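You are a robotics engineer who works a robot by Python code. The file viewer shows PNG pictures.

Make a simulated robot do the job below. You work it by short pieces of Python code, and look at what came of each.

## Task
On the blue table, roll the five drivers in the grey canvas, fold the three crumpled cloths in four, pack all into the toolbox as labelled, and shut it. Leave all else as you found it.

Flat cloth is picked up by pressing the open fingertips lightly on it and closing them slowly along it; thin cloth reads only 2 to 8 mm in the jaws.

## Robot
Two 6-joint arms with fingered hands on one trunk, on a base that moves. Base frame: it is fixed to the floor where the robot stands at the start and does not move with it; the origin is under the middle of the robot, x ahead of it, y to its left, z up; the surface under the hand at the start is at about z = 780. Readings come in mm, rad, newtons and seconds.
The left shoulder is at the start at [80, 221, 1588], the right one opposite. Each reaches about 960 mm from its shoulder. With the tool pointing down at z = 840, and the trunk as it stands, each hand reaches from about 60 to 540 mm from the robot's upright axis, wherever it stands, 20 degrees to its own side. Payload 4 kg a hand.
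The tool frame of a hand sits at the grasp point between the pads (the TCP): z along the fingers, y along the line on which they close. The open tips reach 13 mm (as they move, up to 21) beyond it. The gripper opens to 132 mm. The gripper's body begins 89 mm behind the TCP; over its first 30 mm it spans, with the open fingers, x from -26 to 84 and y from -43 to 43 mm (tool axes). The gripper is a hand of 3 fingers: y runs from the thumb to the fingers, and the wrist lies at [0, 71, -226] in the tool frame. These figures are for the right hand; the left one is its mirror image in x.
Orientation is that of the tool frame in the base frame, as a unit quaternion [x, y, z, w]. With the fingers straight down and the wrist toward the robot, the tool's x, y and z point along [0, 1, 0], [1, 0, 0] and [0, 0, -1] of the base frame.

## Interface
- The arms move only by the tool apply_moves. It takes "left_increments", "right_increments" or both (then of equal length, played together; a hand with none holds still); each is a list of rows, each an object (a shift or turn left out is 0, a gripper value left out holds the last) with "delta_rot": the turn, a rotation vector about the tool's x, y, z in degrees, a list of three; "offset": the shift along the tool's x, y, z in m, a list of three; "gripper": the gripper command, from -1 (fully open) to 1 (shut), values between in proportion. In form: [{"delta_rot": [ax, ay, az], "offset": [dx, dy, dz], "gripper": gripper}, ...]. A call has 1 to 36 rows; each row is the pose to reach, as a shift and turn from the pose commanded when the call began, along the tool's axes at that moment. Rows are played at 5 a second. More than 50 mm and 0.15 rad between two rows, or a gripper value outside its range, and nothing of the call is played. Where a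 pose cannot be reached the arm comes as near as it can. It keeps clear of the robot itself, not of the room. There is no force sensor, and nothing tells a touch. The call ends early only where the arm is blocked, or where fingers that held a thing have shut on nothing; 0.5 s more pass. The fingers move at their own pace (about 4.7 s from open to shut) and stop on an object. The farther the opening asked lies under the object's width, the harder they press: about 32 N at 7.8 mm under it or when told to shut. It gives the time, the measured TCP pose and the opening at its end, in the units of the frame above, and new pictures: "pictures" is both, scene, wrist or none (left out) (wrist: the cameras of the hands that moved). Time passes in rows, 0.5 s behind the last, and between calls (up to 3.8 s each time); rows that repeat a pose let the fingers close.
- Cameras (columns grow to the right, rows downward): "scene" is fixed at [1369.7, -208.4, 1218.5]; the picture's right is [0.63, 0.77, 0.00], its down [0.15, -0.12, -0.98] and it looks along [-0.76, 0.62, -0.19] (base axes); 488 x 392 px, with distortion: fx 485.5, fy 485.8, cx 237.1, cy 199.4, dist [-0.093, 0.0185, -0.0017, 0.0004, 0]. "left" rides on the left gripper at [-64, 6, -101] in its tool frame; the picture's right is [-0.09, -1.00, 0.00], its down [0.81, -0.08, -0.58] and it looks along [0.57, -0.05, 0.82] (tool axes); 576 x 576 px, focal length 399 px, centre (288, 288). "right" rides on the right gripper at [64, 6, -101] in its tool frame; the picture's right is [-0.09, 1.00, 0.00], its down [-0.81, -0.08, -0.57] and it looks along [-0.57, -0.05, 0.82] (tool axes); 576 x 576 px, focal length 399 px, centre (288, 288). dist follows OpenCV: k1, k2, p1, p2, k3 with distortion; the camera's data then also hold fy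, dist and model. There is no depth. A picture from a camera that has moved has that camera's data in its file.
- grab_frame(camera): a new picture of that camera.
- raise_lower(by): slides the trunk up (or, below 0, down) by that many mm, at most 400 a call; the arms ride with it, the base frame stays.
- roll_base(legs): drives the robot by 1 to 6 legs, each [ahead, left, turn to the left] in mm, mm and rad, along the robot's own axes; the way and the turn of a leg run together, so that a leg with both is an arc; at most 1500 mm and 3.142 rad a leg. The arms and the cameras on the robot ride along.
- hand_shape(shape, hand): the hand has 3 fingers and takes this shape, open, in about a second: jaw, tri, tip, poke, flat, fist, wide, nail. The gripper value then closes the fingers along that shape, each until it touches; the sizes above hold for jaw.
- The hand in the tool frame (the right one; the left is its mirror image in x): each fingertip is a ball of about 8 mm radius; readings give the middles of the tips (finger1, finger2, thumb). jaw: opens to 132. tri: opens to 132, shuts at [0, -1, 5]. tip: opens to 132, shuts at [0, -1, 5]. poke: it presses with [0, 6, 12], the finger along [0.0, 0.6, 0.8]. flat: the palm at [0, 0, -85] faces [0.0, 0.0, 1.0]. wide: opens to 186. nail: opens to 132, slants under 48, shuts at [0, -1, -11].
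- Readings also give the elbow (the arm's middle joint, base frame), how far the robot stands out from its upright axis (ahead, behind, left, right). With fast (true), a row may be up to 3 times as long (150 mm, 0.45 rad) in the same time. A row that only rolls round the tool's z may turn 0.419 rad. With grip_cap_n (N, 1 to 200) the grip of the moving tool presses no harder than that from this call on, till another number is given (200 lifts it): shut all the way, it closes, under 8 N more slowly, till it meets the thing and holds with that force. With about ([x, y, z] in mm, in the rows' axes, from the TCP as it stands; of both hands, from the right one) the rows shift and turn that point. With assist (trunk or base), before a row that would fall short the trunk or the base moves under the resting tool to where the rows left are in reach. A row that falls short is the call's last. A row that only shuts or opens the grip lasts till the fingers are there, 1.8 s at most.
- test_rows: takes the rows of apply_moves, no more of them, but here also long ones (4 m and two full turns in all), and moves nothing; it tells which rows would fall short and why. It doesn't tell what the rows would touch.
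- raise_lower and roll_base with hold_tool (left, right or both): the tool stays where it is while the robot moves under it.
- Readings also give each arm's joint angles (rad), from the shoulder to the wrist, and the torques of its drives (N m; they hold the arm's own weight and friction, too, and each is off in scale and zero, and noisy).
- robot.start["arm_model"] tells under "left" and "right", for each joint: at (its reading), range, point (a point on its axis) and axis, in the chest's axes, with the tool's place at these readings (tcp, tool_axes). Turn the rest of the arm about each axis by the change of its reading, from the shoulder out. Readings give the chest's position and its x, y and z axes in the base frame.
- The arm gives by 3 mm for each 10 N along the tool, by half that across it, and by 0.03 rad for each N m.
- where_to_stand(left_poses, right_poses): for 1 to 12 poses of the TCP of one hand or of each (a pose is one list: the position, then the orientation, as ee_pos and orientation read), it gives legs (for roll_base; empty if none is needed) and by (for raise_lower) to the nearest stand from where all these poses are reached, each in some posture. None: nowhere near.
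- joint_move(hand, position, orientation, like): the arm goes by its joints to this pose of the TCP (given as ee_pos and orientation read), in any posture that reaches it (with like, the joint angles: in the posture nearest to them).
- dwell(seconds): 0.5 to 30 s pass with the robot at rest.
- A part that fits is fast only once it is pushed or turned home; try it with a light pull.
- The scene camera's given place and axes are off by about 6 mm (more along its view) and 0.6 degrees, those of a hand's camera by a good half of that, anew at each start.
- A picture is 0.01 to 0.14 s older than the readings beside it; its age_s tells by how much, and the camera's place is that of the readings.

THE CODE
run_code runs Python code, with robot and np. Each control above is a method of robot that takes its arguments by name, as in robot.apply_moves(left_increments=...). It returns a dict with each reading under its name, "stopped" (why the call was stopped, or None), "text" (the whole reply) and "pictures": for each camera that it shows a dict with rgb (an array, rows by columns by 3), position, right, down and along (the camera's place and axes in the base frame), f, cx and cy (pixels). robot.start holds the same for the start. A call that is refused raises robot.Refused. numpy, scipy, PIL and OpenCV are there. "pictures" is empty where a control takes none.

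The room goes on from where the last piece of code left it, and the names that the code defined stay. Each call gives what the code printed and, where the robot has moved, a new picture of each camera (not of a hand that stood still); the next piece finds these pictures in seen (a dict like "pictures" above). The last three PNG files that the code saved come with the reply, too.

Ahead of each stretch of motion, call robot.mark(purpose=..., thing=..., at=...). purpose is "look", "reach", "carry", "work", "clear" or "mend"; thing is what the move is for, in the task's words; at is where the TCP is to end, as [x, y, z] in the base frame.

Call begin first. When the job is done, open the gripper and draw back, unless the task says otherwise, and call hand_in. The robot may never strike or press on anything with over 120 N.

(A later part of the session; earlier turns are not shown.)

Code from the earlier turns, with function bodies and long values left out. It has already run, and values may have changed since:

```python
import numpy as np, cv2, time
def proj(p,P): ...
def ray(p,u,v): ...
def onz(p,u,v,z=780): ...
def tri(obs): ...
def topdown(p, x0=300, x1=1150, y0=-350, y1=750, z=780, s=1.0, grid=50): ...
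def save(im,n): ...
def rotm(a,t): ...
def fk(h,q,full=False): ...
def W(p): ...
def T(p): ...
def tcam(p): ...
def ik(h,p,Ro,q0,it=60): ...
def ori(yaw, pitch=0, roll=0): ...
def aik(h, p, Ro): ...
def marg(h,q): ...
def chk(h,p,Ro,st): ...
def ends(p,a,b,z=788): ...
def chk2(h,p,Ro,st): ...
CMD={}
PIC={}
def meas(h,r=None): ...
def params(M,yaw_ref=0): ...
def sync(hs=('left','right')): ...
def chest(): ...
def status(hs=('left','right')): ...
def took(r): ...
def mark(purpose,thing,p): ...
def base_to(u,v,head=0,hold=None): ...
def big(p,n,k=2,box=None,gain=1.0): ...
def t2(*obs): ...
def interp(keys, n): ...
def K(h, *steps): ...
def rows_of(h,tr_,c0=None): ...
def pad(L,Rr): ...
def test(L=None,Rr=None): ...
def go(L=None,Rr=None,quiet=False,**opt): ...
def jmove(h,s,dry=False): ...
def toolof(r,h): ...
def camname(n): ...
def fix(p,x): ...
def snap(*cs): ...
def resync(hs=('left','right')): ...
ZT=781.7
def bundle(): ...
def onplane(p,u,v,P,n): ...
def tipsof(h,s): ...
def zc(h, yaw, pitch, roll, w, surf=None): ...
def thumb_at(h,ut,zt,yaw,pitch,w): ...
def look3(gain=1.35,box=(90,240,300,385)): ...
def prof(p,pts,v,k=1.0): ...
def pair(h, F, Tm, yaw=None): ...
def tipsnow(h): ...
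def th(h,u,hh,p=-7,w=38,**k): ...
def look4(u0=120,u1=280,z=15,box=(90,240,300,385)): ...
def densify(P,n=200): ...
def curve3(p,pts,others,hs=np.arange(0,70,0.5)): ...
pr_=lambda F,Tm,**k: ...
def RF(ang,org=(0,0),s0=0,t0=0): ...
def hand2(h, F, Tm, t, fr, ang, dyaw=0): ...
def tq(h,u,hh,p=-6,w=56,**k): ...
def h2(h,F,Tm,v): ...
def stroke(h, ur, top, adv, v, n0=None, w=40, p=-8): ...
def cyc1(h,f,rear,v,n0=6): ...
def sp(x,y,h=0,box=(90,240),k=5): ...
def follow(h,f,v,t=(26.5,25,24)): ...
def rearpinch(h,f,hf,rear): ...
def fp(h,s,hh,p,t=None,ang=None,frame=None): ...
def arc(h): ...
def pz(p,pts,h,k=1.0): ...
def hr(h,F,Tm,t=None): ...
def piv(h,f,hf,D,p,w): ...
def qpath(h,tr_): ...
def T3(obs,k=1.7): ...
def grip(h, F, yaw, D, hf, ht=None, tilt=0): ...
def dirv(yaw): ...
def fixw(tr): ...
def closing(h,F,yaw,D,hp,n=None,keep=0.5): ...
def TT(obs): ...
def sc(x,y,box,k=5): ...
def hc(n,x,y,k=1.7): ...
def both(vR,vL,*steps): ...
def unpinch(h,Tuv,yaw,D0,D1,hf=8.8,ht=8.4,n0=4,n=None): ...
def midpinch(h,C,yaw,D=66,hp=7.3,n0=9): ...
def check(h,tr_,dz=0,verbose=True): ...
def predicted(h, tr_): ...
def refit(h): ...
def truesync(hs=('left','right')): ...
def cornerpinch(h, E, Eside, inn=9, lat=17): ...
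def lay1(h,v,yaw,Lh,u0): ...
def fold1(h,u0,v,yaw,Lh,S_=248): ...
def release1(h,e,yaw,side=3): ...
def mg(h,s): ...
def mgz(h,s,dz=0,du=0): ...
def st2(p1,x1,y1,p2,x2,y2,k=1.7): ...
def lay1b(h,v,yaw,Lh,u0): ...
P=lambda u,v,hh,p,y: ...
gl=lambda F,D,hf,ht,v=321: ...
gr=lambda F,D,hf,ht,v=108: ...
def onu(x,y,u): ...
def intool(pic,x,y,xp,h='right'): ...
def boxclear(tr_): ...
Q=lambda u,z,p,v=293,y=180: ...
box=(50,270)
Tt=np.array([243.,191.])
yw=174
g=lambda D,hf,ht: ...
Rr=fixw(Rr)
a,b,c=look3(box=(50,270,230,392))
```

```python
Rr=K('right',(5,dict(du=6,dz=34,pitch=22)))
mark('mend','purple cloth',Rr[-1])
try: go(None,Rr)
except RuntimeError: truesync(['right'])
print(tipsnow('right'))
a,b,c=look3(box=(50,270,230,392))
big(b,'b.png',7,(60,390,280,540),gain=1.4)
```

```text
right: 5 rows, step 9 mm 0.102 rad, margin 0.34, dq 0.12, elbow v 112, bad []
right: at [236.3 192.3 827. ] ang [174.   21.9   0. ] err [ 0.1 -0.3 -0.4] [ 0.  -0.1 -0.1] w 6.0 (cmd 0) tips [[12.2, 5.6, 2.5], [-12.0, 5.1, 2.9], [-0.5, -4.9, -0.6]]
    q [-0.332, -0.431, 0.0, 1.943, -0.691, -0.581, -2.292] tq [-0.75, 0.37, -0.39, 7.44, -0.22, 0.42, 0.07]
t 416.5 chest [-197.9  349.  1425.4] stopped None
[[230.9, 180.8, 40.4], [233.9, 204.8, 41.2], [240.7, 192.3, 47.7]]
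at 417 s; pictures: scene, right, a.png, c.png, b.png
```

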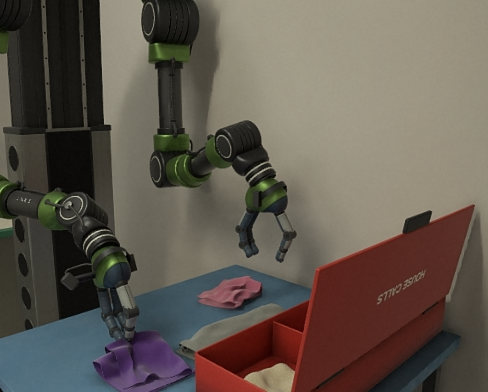

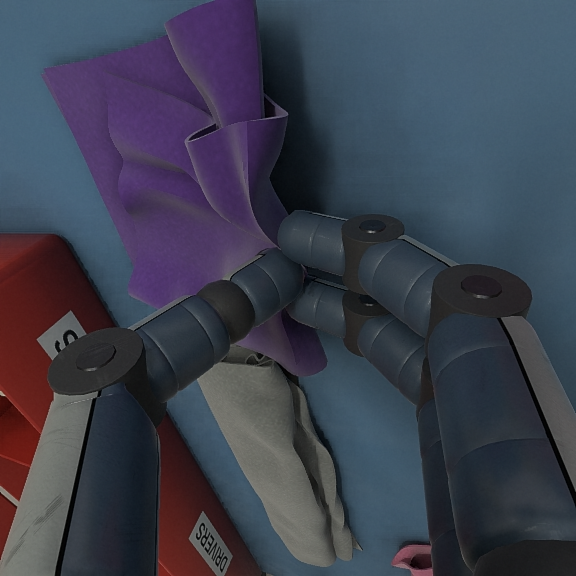

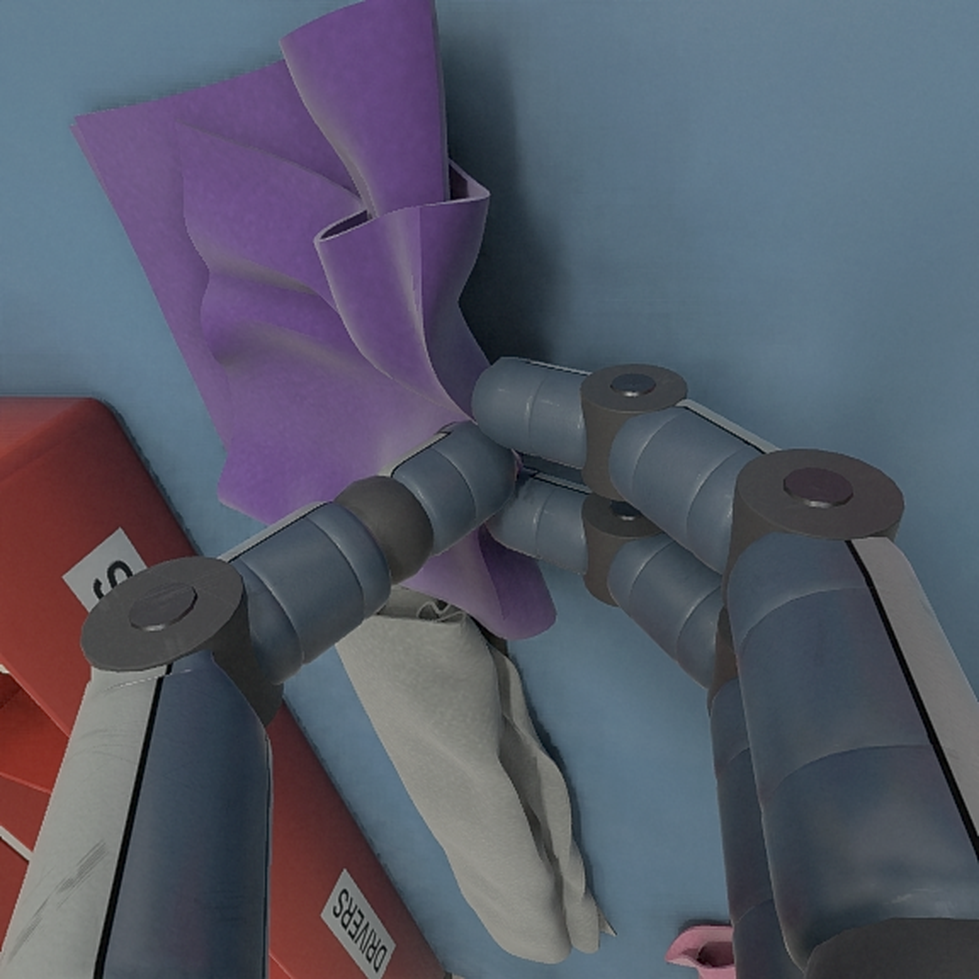

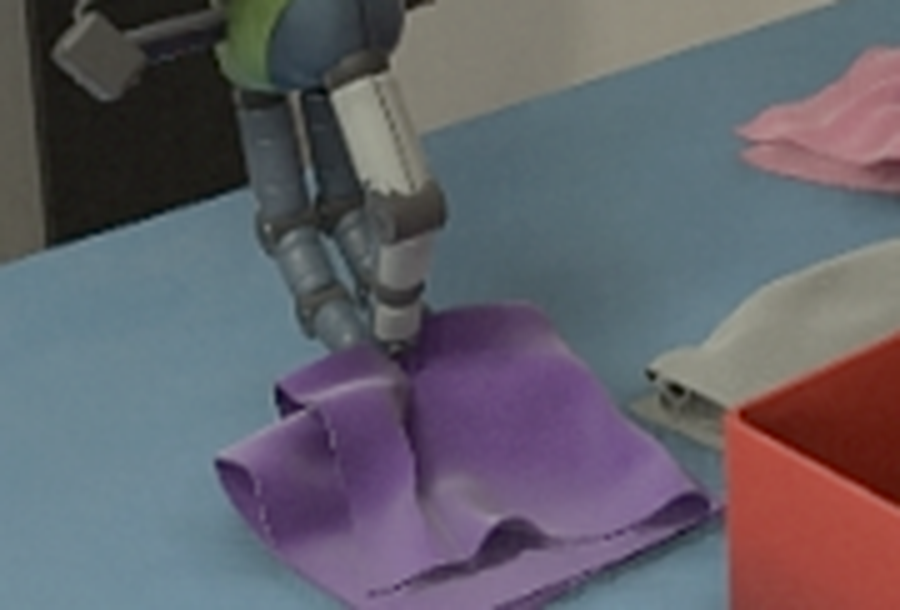

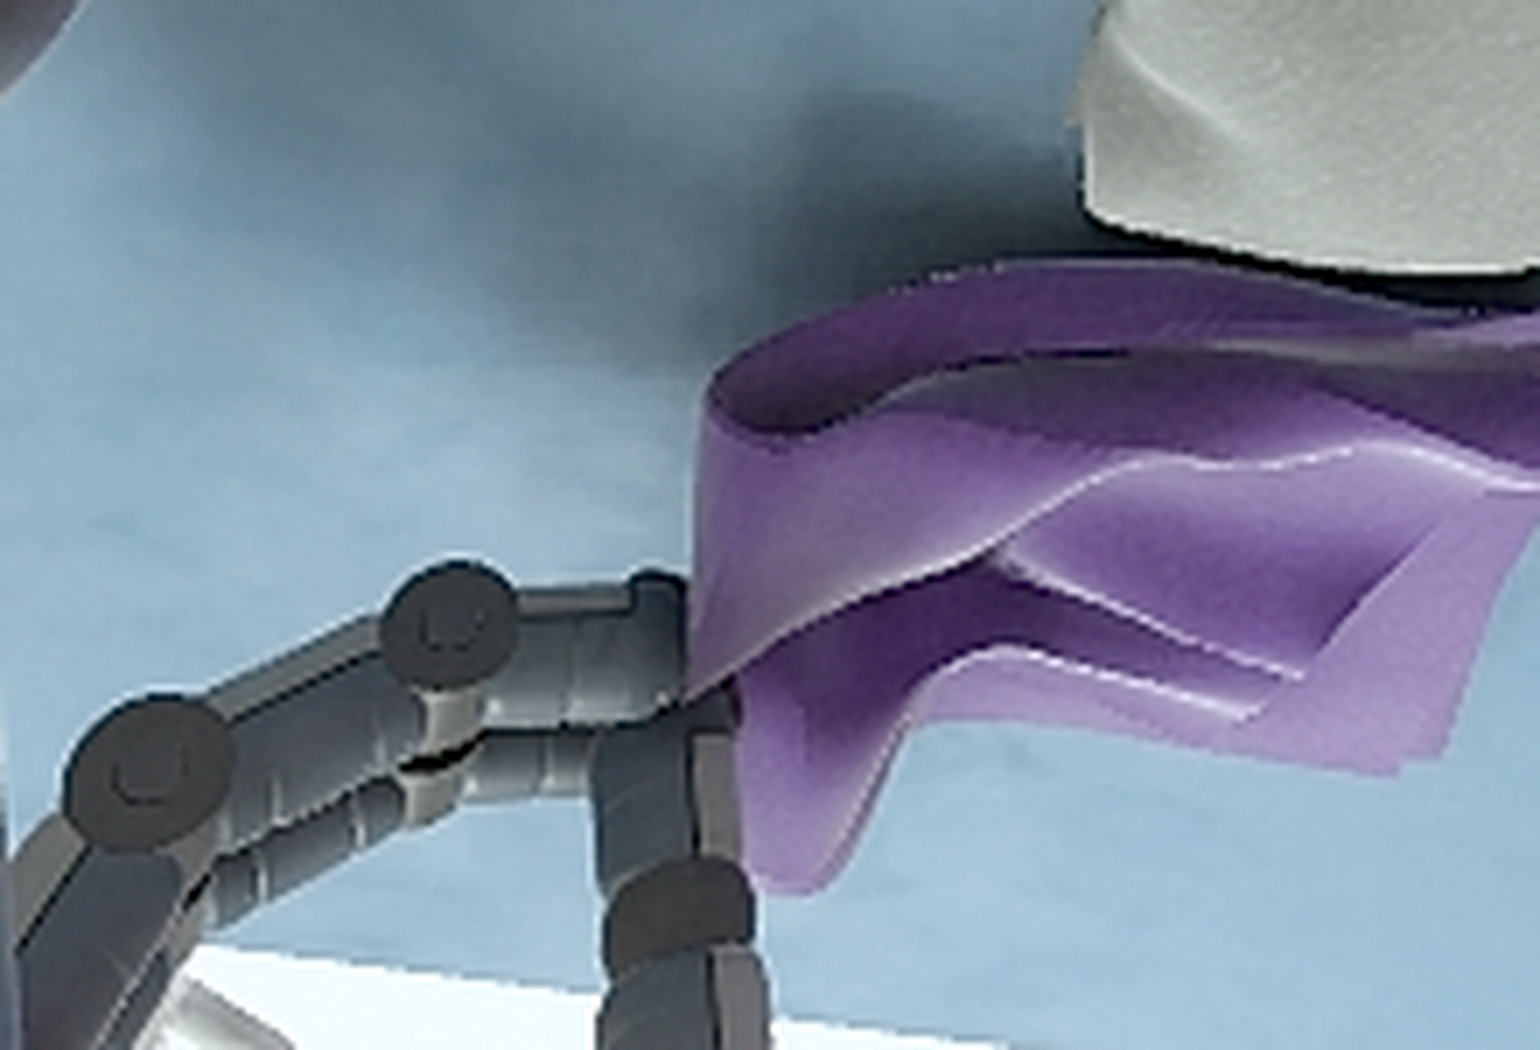

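```python
Rr=K('right',(3,dict(p=[258,192,872],pitch=14)),(3,dict(p=[295,192,925],pitch=5,yaw=176)),(3,dict(p=[335,205,985],pitch=0,yaw=178)),(6,dict(p=[480,292,1008],pitch=0,yaw=180)))
print(check('right',Rr),boxclear(Rr))
mark('carry','purple cloth',Rr[-1])
try: go(None,Rr)
except RuntimeError: truesync(['right'])
a,b,c=look3(box=(150,200,360,392))
```

```text
right: 15 rows, step 36 mm 0.058 rad, margin 0.06, dq 0.13, elbow v 195, bad []
True {'front': np.float64(112.2), 'front2': np.float64(108.9), 'back': np.float64(166.9), 'lid': np.float64(77.4)}
right: 15 rows, step 36 mm 0.058 rad, margin 0.06, dq 0.13, elbow v 195, bad []
right: at [ 480.9  292.  1007.8] ang [180.   -0.4   0.1] err [ 0.9 -0.  -0.2] [ 0.  -0.4  0. ] w 6.0 (cmd 0) tips [[12.2, 5.6, 2.5], [-12.0, 5.1, 2.9], [-0.5, -4.9, -0.6]]
    q [-0.298, 0.545, 0.0, 1.464, -0.192, -1.342, -2.864] tq [0.21, 14.22, -1.36, 6.04, -0.03, 0.4, 0.0]
t 420.1 chest [-196.   349.6 1425.4] stopped None
at 422 s; pictures: scene, right, a.png, b.png, c.png
```

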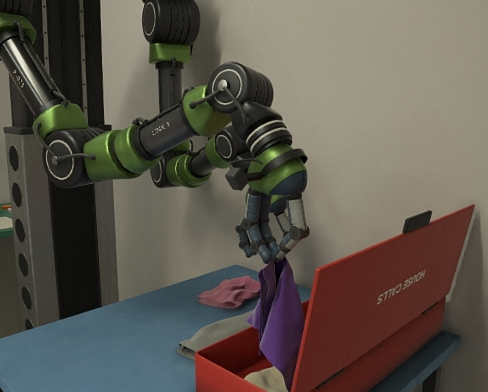

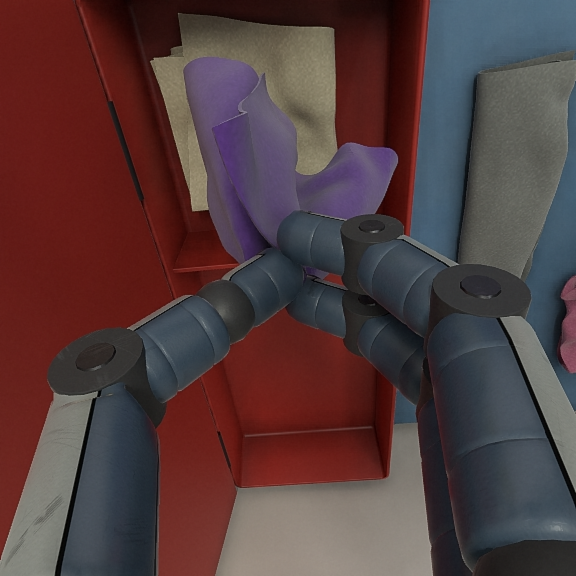

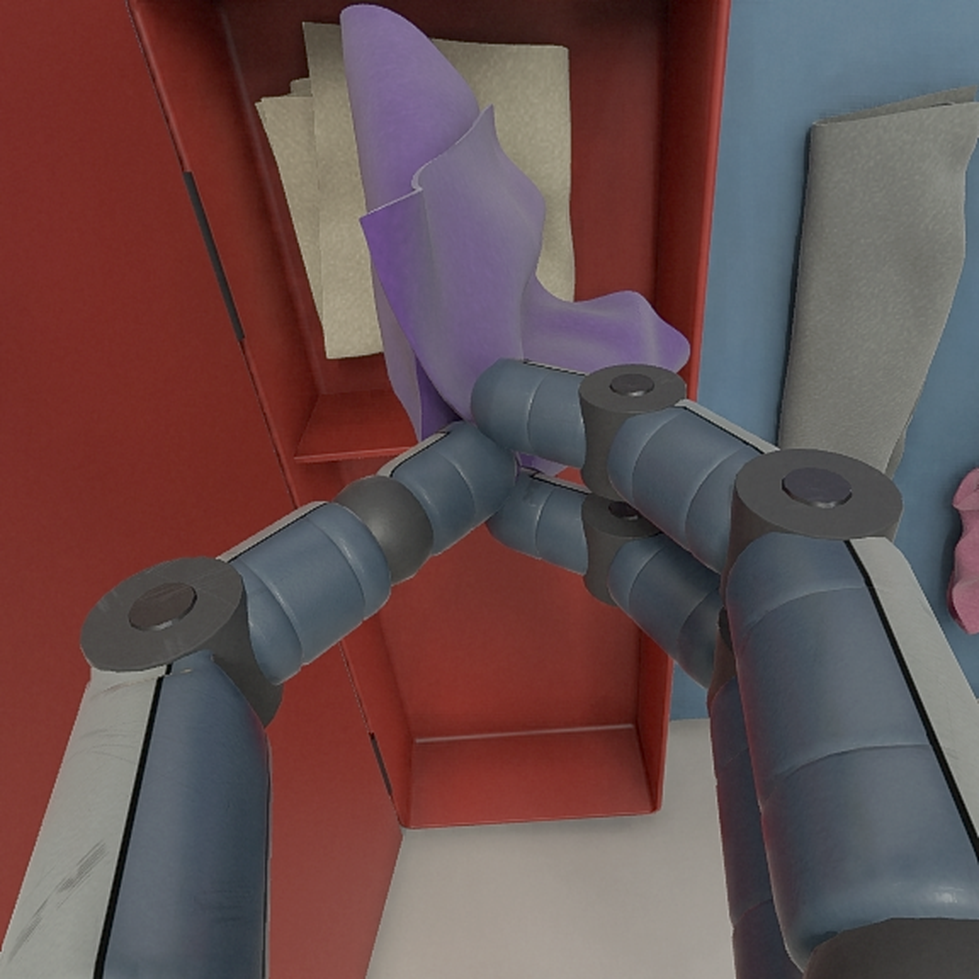

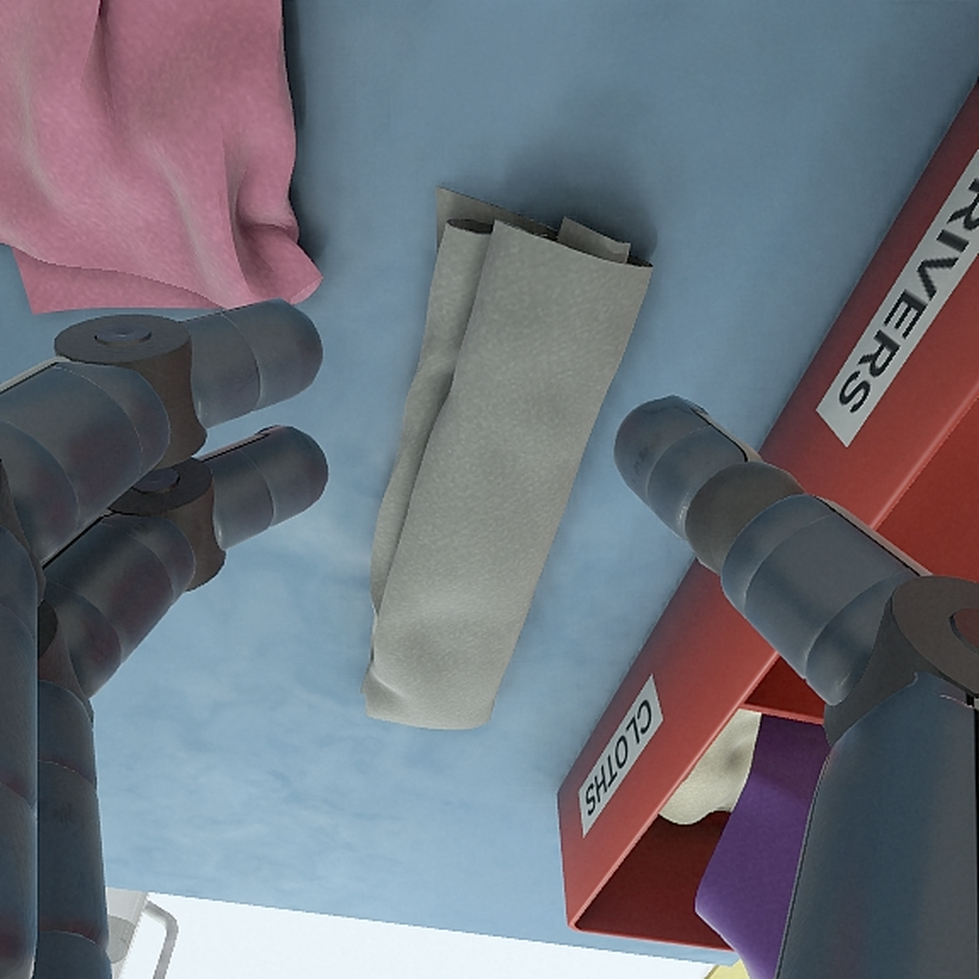

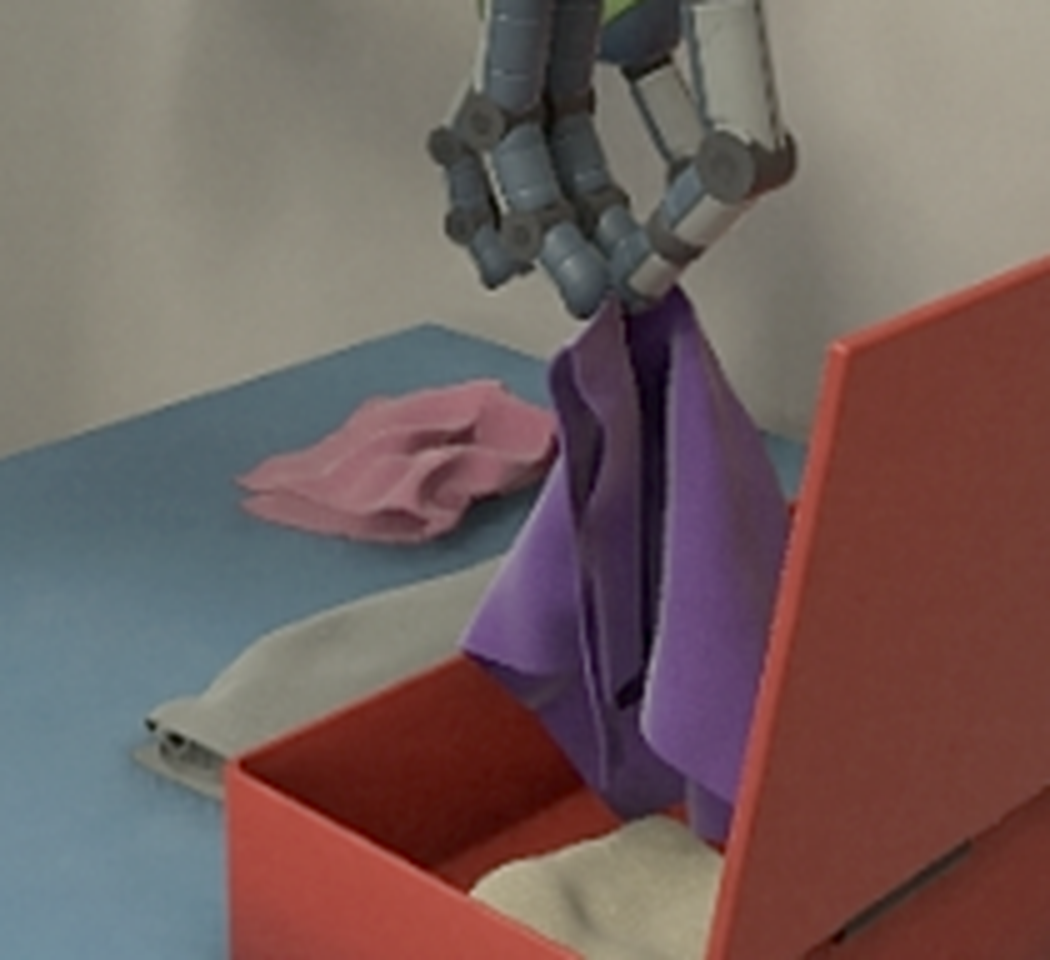

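```python
def mm(h,s,dz=0):
    m=mgz(h,s,dz);return None if m is None else (round(float(m.min()),2),int(m.argmin()))
for dz in (0,80):
    print('dz',dz)
    for u in (120,140,170):
        print(u,[mm('right',[u,v,1015,y,0,0],dz) for v,y in((150,175),(170,178),(190,180))],[mm('left',[u,v,1015,-180,0,0],dz) for v in (360,380,400)])
    print('mid',[mm('right',[160,275,z,y,0,0],dz) for z,y in((794,90),(820,90),(794,95),(820,95))],[mm('left',[160,275,z,y,0,0],dz) for z,y in((794,-90),(820,-90),(900,-90))])
    print('corner',[mm('right',[160,v,794,y,0,0],dz) for v,y in((60,150),(60,160),(100,160),(100,168),(140,175))],[mm('left',[160,v,794,y,0,0],dz) for v,y in((150,-180),(200,-160),(200,-200))])
    print('high',[mm('right',[u,v,z,y,0,0],dz) for u,v,z,y in((470,292,1110,178),(350,200,1110,175),(200,170,1070,170),(140,170,1040,170))])
big(c,'c.png',6,(220,230,340,392),gain=1.6)
```

```text
dz 0
120 [(-0.07, 2), (-0.07, 2), (-0.06, 2)] [(0.15, 2), (0.11, 2), (0.08, 2)]
140 [(-0.03, 2), (-0.03, 2), (-0.02, 2)] [(0.19, 2), (0.15, 2), (0.11, 2)]
170 [(0.03, 5), (0.04, 2), (0.05, 2)] [(0.24, 2), (0.21, 2), (0.17, 2)]
mid [(0.01, 4), (-0.05, 4), (0.05, 4), (-0.01, 4)] [(-0.07, 4), (-0.14, 4), (-0.34, 4)]
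corner [(0.35, 5), (0.06, 5), (0.3, 5), (0.06, 5), (0.09, 5)] [(0.76, 0), (0.55, 4), (0.65, 5)]
high [(0.13, 5), (0.04, 5), (0.03, 2), (-0.07, 2)]
dz 80
120 [(0.11, 5), (0.12, 2), (0.13, 2)] [(0.32, 2), (0.28, 2), (0.25, 2)]
140 [(0.09, 5), (0.12, 5), (0.17, 2)] [(0.35, 2), (0.31, 2), (0.28, 2)]
170 [(0.07, 5), (0.09, 5), (0.12, 5)] [(0.4, 2), (0.37, 2), (0.34, 2)]
mid [(0.21, 4), (0.15, 4), (0.25, 4), (0.19, 4)] [(0.18, 4), (0.09, 4), (-0.14, 4)]
corner [(0.45, 5), (0.11, 5), (0.39, 5), (0.11, 5), (0.15, 5)] [(0.62, 2), (0.73, 2), (0.81, 5)]
high [(0.17, 5), (0.08, 5), (0.17, 2), (0.1, 2)]
at 422 s; pictures: c.png
```

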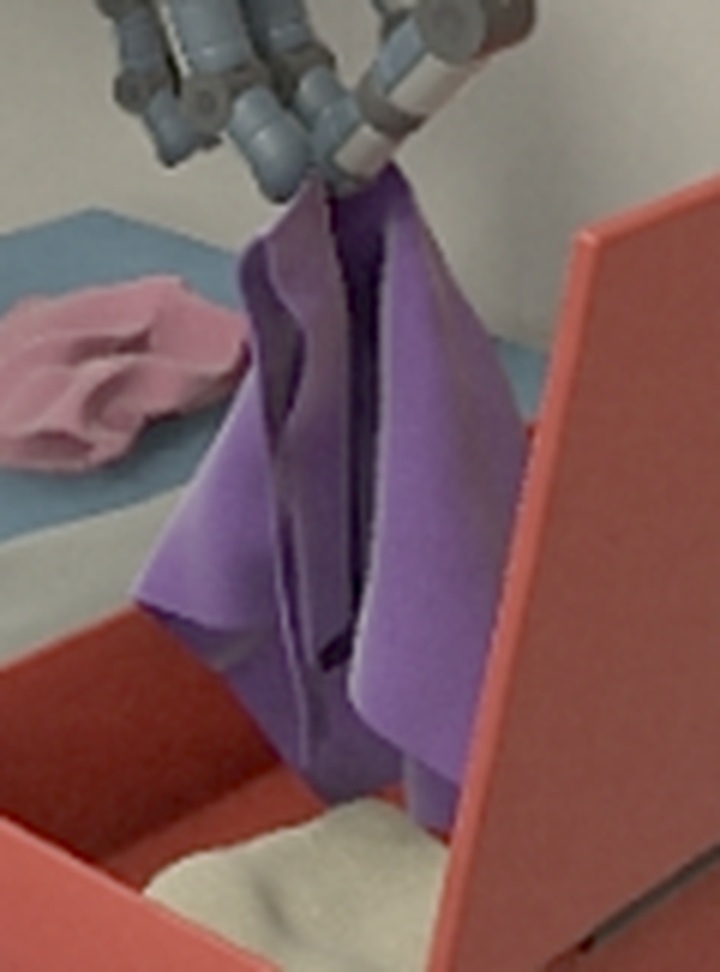

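```python
mark('mend','purple cloth',[230,190,1085])
r=took(robot.raise_lower(by=85)); print(r['stopped'])
for h in CMD: CMD[h][2]+=85
truesync(['left','right'])
Rr=K('right',(3,dict(p=[462,280,1122],yaw=178)),(5,dict(p=[330,215,1118],yaw=174)),(5,dict(p=[230,170,1060],yaw=168)))
L=K('left',(13,dict(p=[215,420,985],yaw=-178,pitch=0,roll=0,w=48)))
print(check('left',L),check('right',Rr))
go(L,Rr)
a,b,c=look3(box=(20,170,230,392))
```

```text
None
left shift [ 1.1  0.6 -0.3] [ 0.1  0.  -0.1]
right shift [ 0.8 -0.6 -0.7] [0.1 0.1 0. ]
left: 13 rows, step 11 mm 0.014 rad, margin 0.25, dq 0.03, elbow v 584, bad []
right: 13 rows, step 35 mm 0.025 rad, margin 0.12, dq 0.12, elbow v 194, bad []
True True
left: 13 rows, step 11 mm 0.014 rad, margin 0.25, dq 0.03, elbow v 584, bad []
right: 13 rows, step 35 mm 0.025 rad, margin 0.12, dq 0.12, elbow v 194, bad []
left: at [214.4 419.  985.1] ang [-177.8   -0.2    0.2] err [-0.6 -1.   0.1] [ 0.2 -0.2  0.2] w 48.5 (cmd 48) tips [[-12.5, 32.2, 5.8], [11.2, 31.7, 6.1], [0.3, -33.6, 3.9]]
    q [-0.532, -0.182, 0.0, 2.087, -0.368, -1.309, -2.588] tq [-2.5, 9.72, -0.13, 9.6, -0.23, 0.44, 0.05]
right: at [ 229.7  170.3 1060.5] ang [168.1   0.    0.2] err [-0.3  0.3  0.5] [ 0.1  0.2 -0. ] w 5.8 (cmd 0) tips [[12.2, 5.6, 2.5], [-12.0, 5.1, 2.9], [-0.5, -4.9, -0.6]]
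    q [-0.199, -0.166, 0.0, 2.306, -0.258, -1.484, -2.8] tq [1.19, 4.57, -0.32, 6.3, -0.14, 0.28, 0.01]
t 431.1 chest [-198.1  348.8 1510.7] stopped None
at 433 s; pictures: scene, right, left, a.png, b.png, c.png
```

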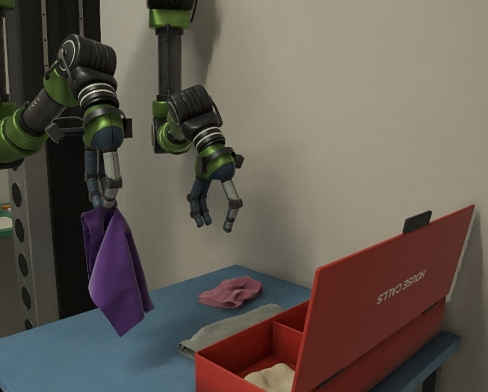

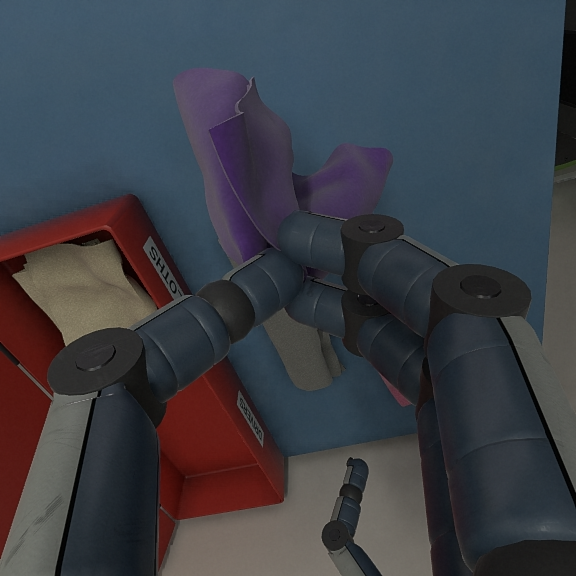

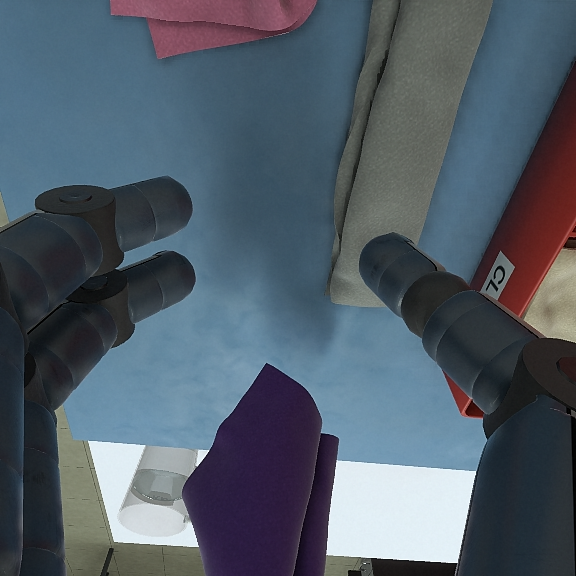

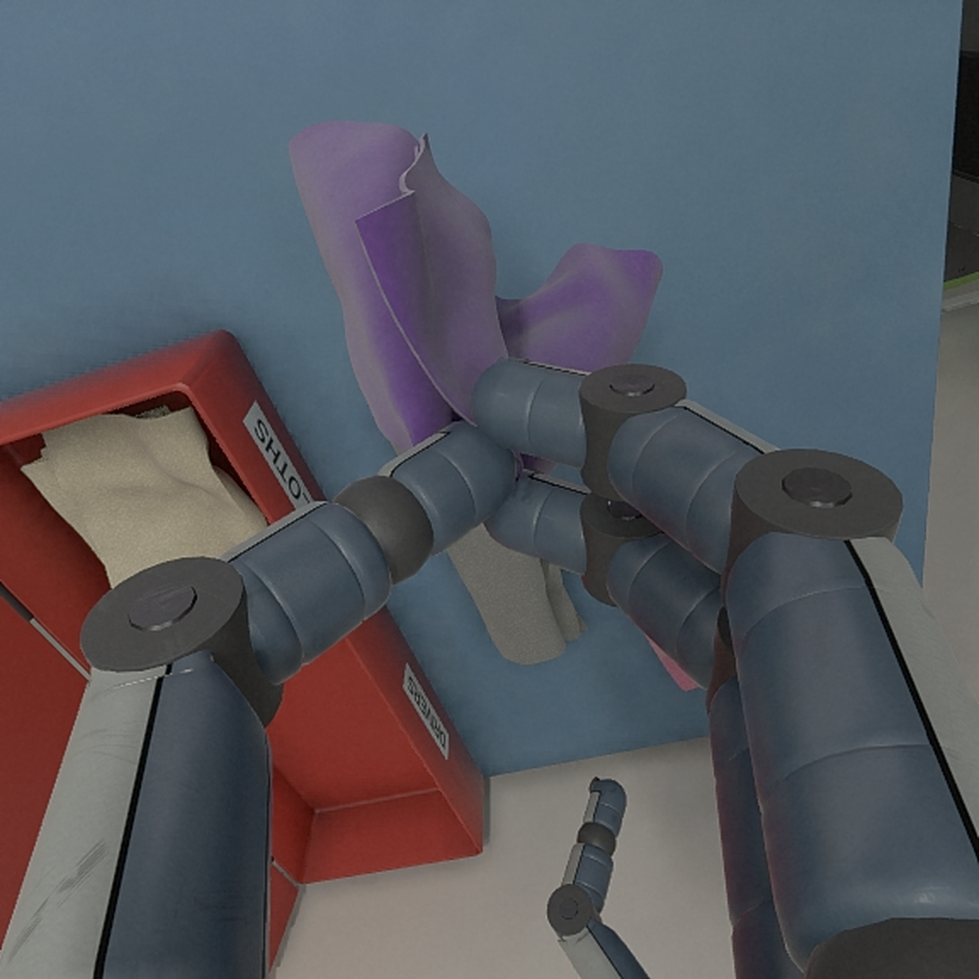

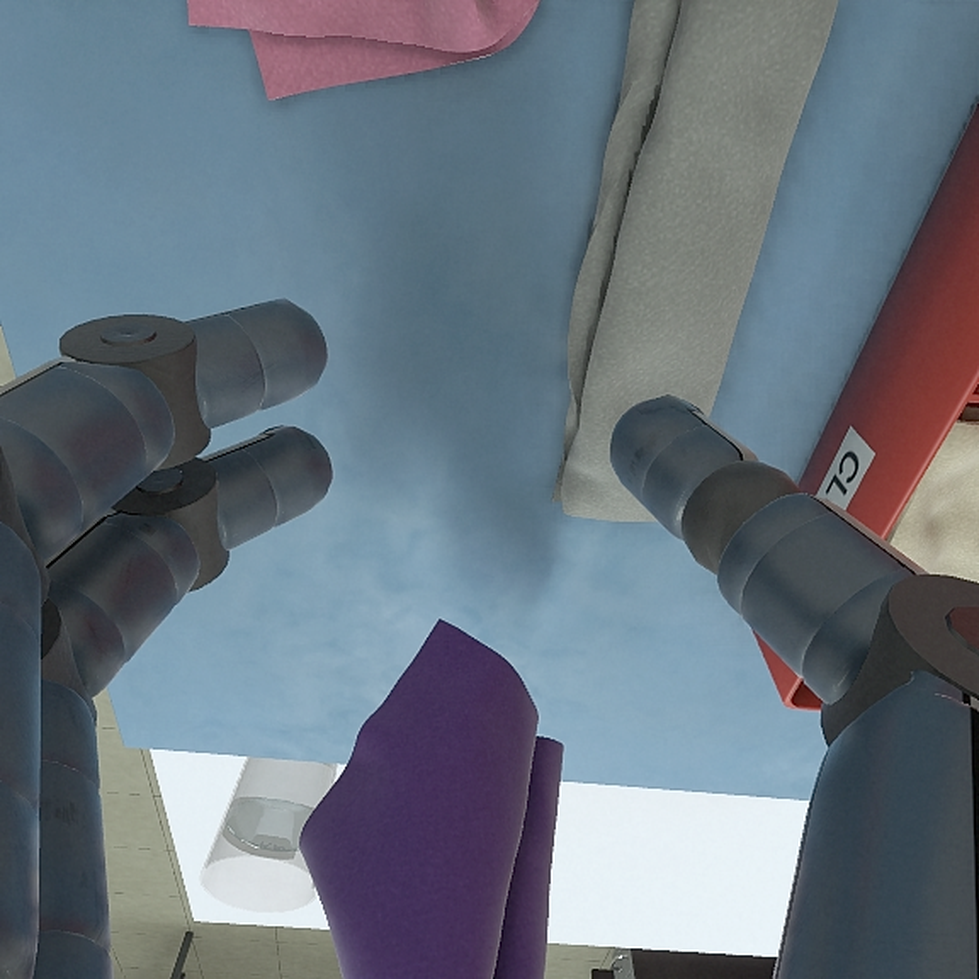

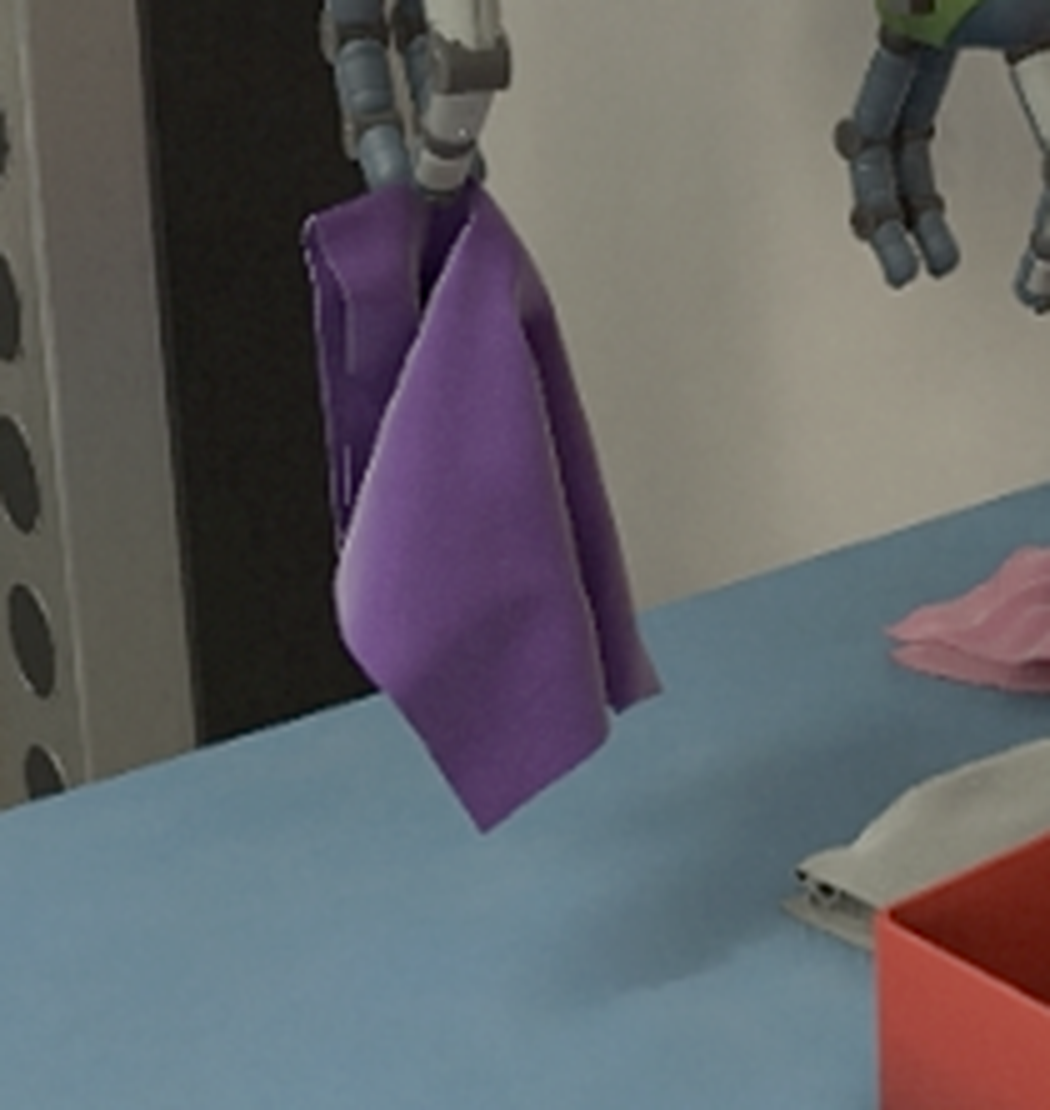

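```python
box=(20,170)
print('C1a',TT([hc('left',441,620),sc(662,690,box)]))
P_=PIC['scene']
for uu in (240,255,270):
    p0=onz(P_,20+485/5,170+832/5,900);p1=onz(P_,20+485/5,170+832/5,800);t=(uu-p0[0])/(p1[0]-p0[0]);X=p0+t*(p1-p0);print(X.round(0),(proj(b,X)*1.7).round(0),(proj(a,X)*1.7).round(0))
print('lobe a tip',TT([hc('left',300,838),hc('right',660,262)]))
print('C0',TT([hc('right',427,133),sc(340,550,box)]))
big(c,'c.png',8,(70,195,170,345),gain=1.8)
```

```text
C1a ([220.6, 253.1, 76.3], [6.9, 2.9])
[240. 171. 834.] [472. 690.] [471. 204.]
[255. 162. 843.] [496. 715.] [432. 199.]
[270. 153. 851.] [521. 739.] [391. 194.]
lobe a tip ([172.2, 188.3, 150.4], [6.1, 7.6])
C0 ([236.5, 126.7, 163.6], [0.6, 0.1])
at 433 s; pictures: c.png
```

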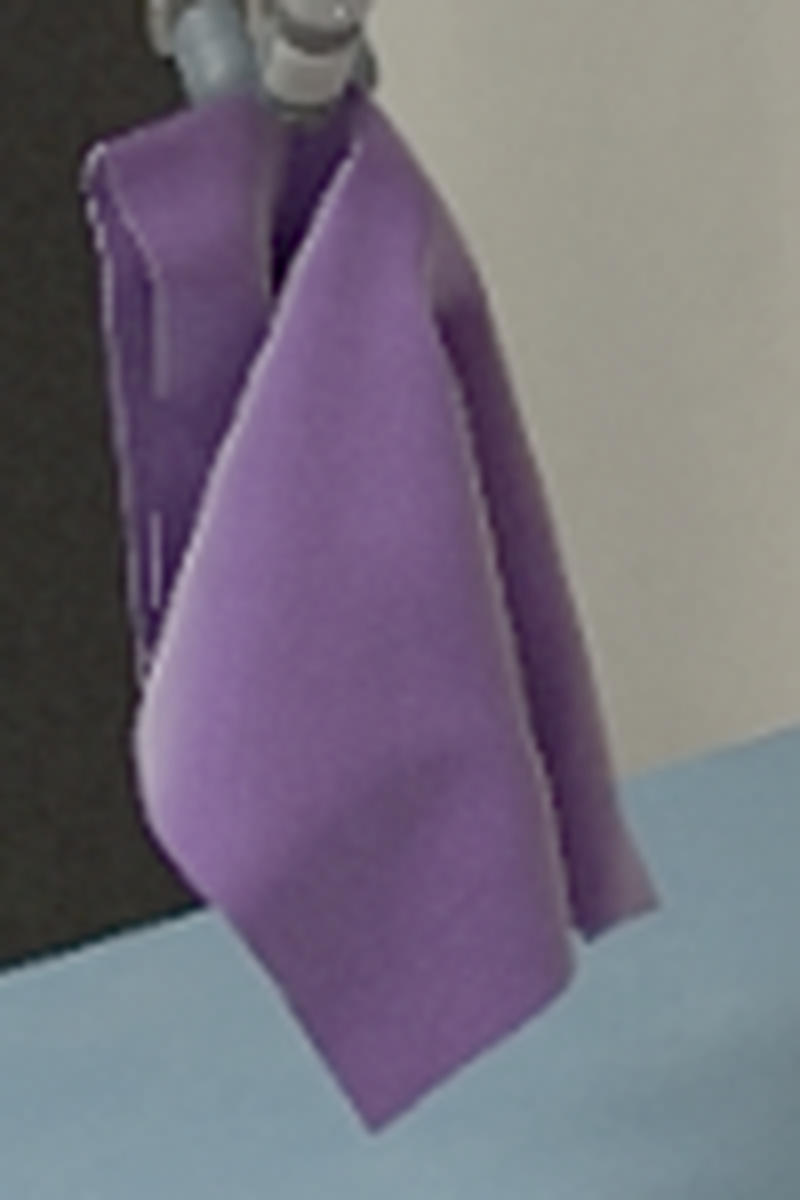

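```python
Pp=CMD['right'][:3]
def onsphere(pic,x,y,Rr_):
    o=pic['position'];d=ray(pic,x,y);d=d/np.linalg.norm(d);bb=d@(o-Pp);disc=bb*bb-((o-Pp)@(o-Pp)-Rr_**2)
    return [(o+d*(-bb+s*np.sqrt(disc))-[0,0,ZT]).round(0).tolist() for s in(-1,1)] if disc>0 else None
print('C1a',onsphere(b,441/1.7,620/1.7,236),onsphere(b,441/1.7,620/1.7,226))
print('C1b',onsphere(c,20+485/5,170+832/5,236),onsphere(c,20+485/5,170+832/5,226))
print('tip b',TT([hc('right',300,135),sc(338,600,box)]))
print('fold b',TT([hc('left',562,742),sc(610,735,box)]))
print('fold a',TT([hc('left',538,715),sc(662,690,box)]),TT([hc('left',538,715),sc(620,712,box)]))
for X in onsphere(b,441/1.7,620/1.7,230): print(((proj(c,np.array(X)+[0,0,ZT])-box)*5).round(0))
```

```text
C1a [[212.0, 399.0, 225.0], [218.0, 218.0, 47.0]] [[213.0, 385.0, 211.0], [218.0, 232.0, 61.0]]
C1b [[400.0, 78.0, 143.0], [222.0, 181.0, 43.0]] [[383.0, 88.0, 133.0], [240.0, 171.0, 53.0]]
tip b ([270.2, 112.5, 161.4], [9.3, 2.8])
fold b ([284.1, 192.5, 96.2], [1.1, 0.5])
fold a ([269.1, 220.9, 100.5], [5.1, 2.3]) ([268.9, 207.8, 94.2], [0.0, 0.1])
[916. 244.]
[586. 754.]
at 433 s; pictures: none, as the robot has not moved
```

```python
Q2=lambda u,v,z,y,p=0:dict(p=[u,v,z],yaw=y,pitch=p,roll=0)
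Rr=K('right',(8,Q2(135,165,1030,128)),(2,Q2(140,166,1004,126)),(2,Q2(178,171,968,125)),(3,Q2(235,179,915,125)),(3,Q2(290,187,860,125)),(3,Q2(325,192,822,125)))
print(check('right',Rr))
```

```text
right: 21 rows, step 30 mm 0.113 rad, margin 0.20, dq 0.12, elbow v 155, bad []
True
at 433 s; pictures: none, as the robot has not moved
```

```python
mark('mend','purple cloth',Rr[-1])
go(None,Rr)
a,b,c=look3(box=(20,240,230,392))
im=topdown(b,40,400,40,340,z=ZT+3,s=2.8,grid=50); save(np.clip(im*1.4,0,255).astype(np.uint8),'b.png')
```

```text
right: 21 rows, step 30 mm 0.113 rad, margin 0.20, dq 0.12, elbow v 155, bad []
right: at [324.3 191.5 822.1] ang [125.1  -0.2  -0.2] err [-0.7 -0.5  0.1] [ 0.1 -0.2 -0.2] w 5.8 (cmd 0) tips [[12.2, 5.6, 2.5], [-11.9, 4.2, 1.4], [-0.4, -3.4, 0.7]]
    q [-0.293, 0.138, 0.0, 1.26, -0.705, -1.237, -1.707] tq [0.66, 8.99, -0.14, 6.03, -0.21, -0.03, 0.07]
t 437.6 chest [-197.   349.2 1510.7] stopped None
at 438 s; pictures: scene, right, a.png, c.png, b.png
```

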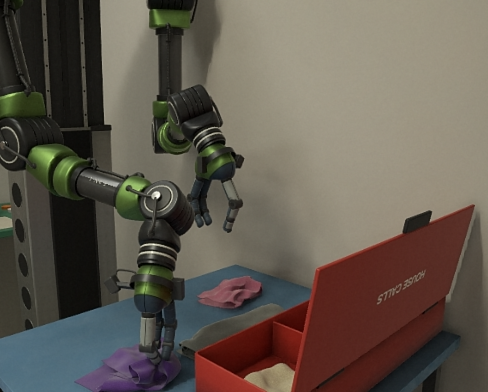

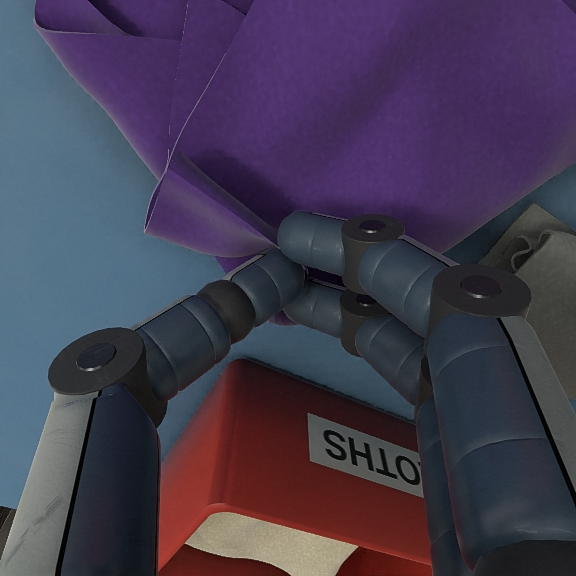

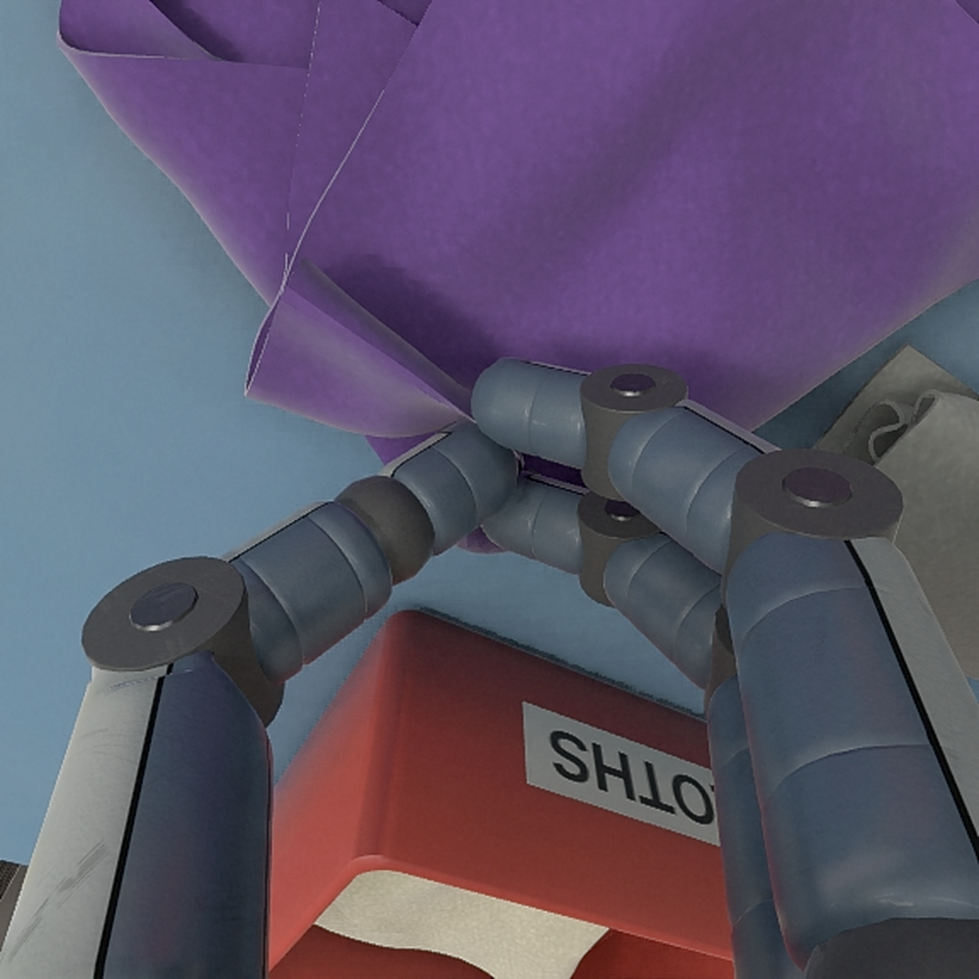

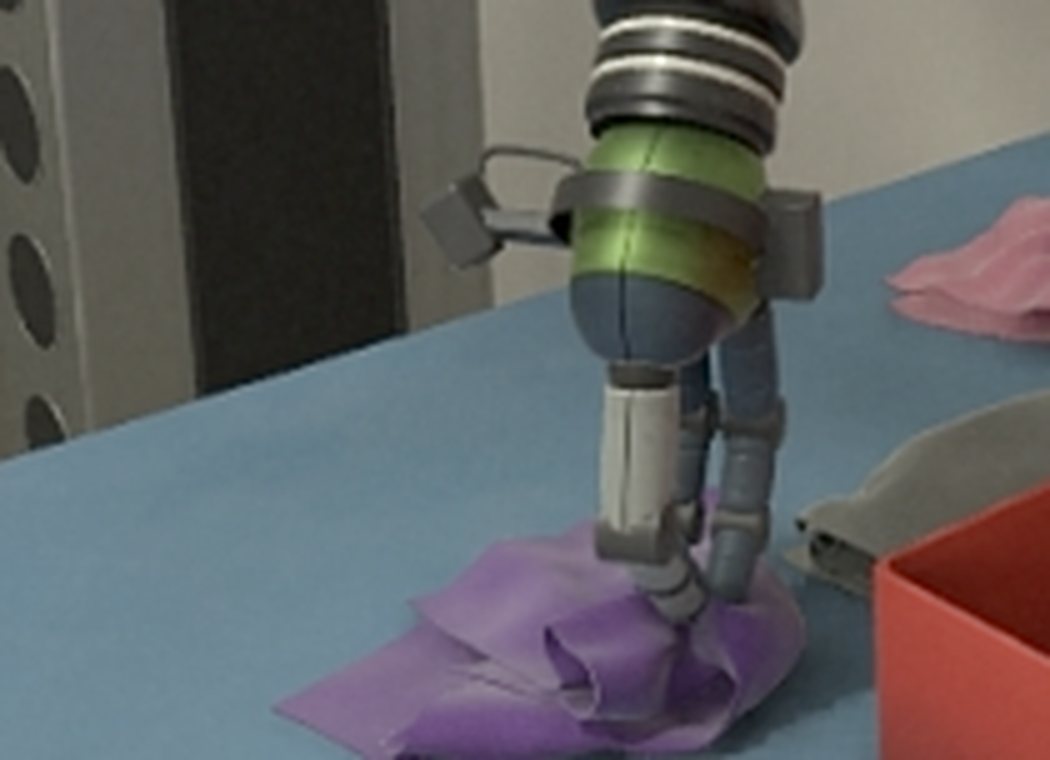

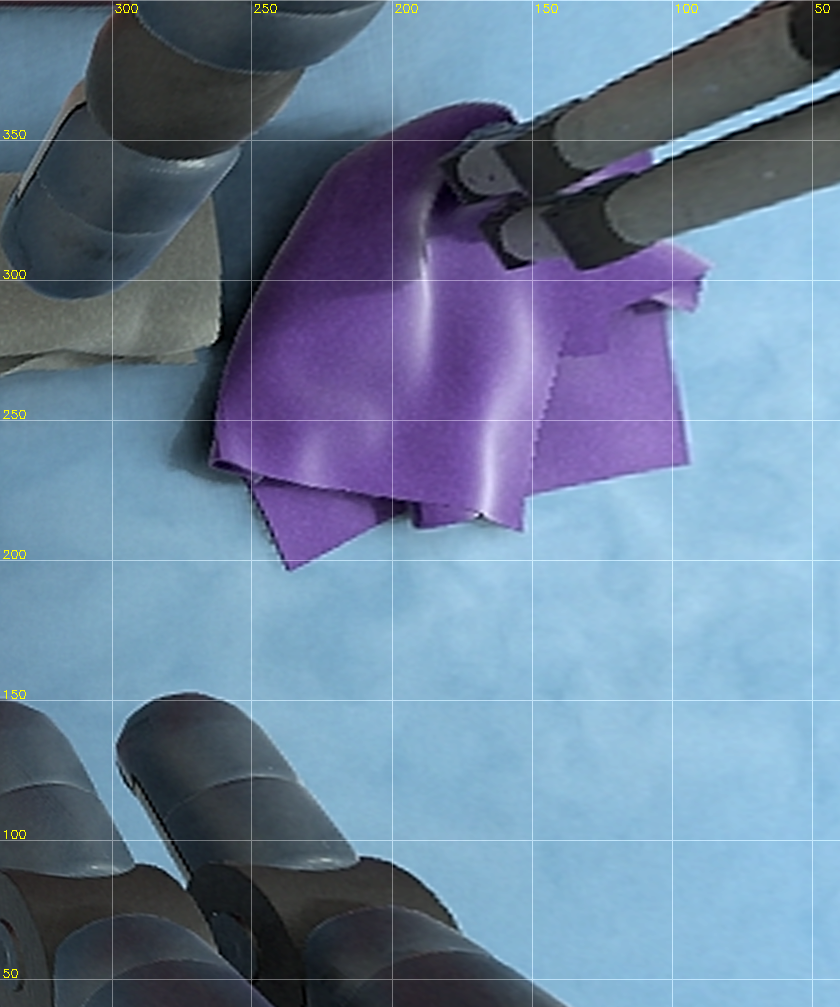

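```python
big(b,'b.png',5.5,(230,290,430,470),gain=1.7)
big(c,'c.png',9,(70,330,190,392),gain=1.8)
big(a,'a.png',1.7,gain=2.0)
```

```text
at 438 s; pictures: b.png, c.png, a.png
```

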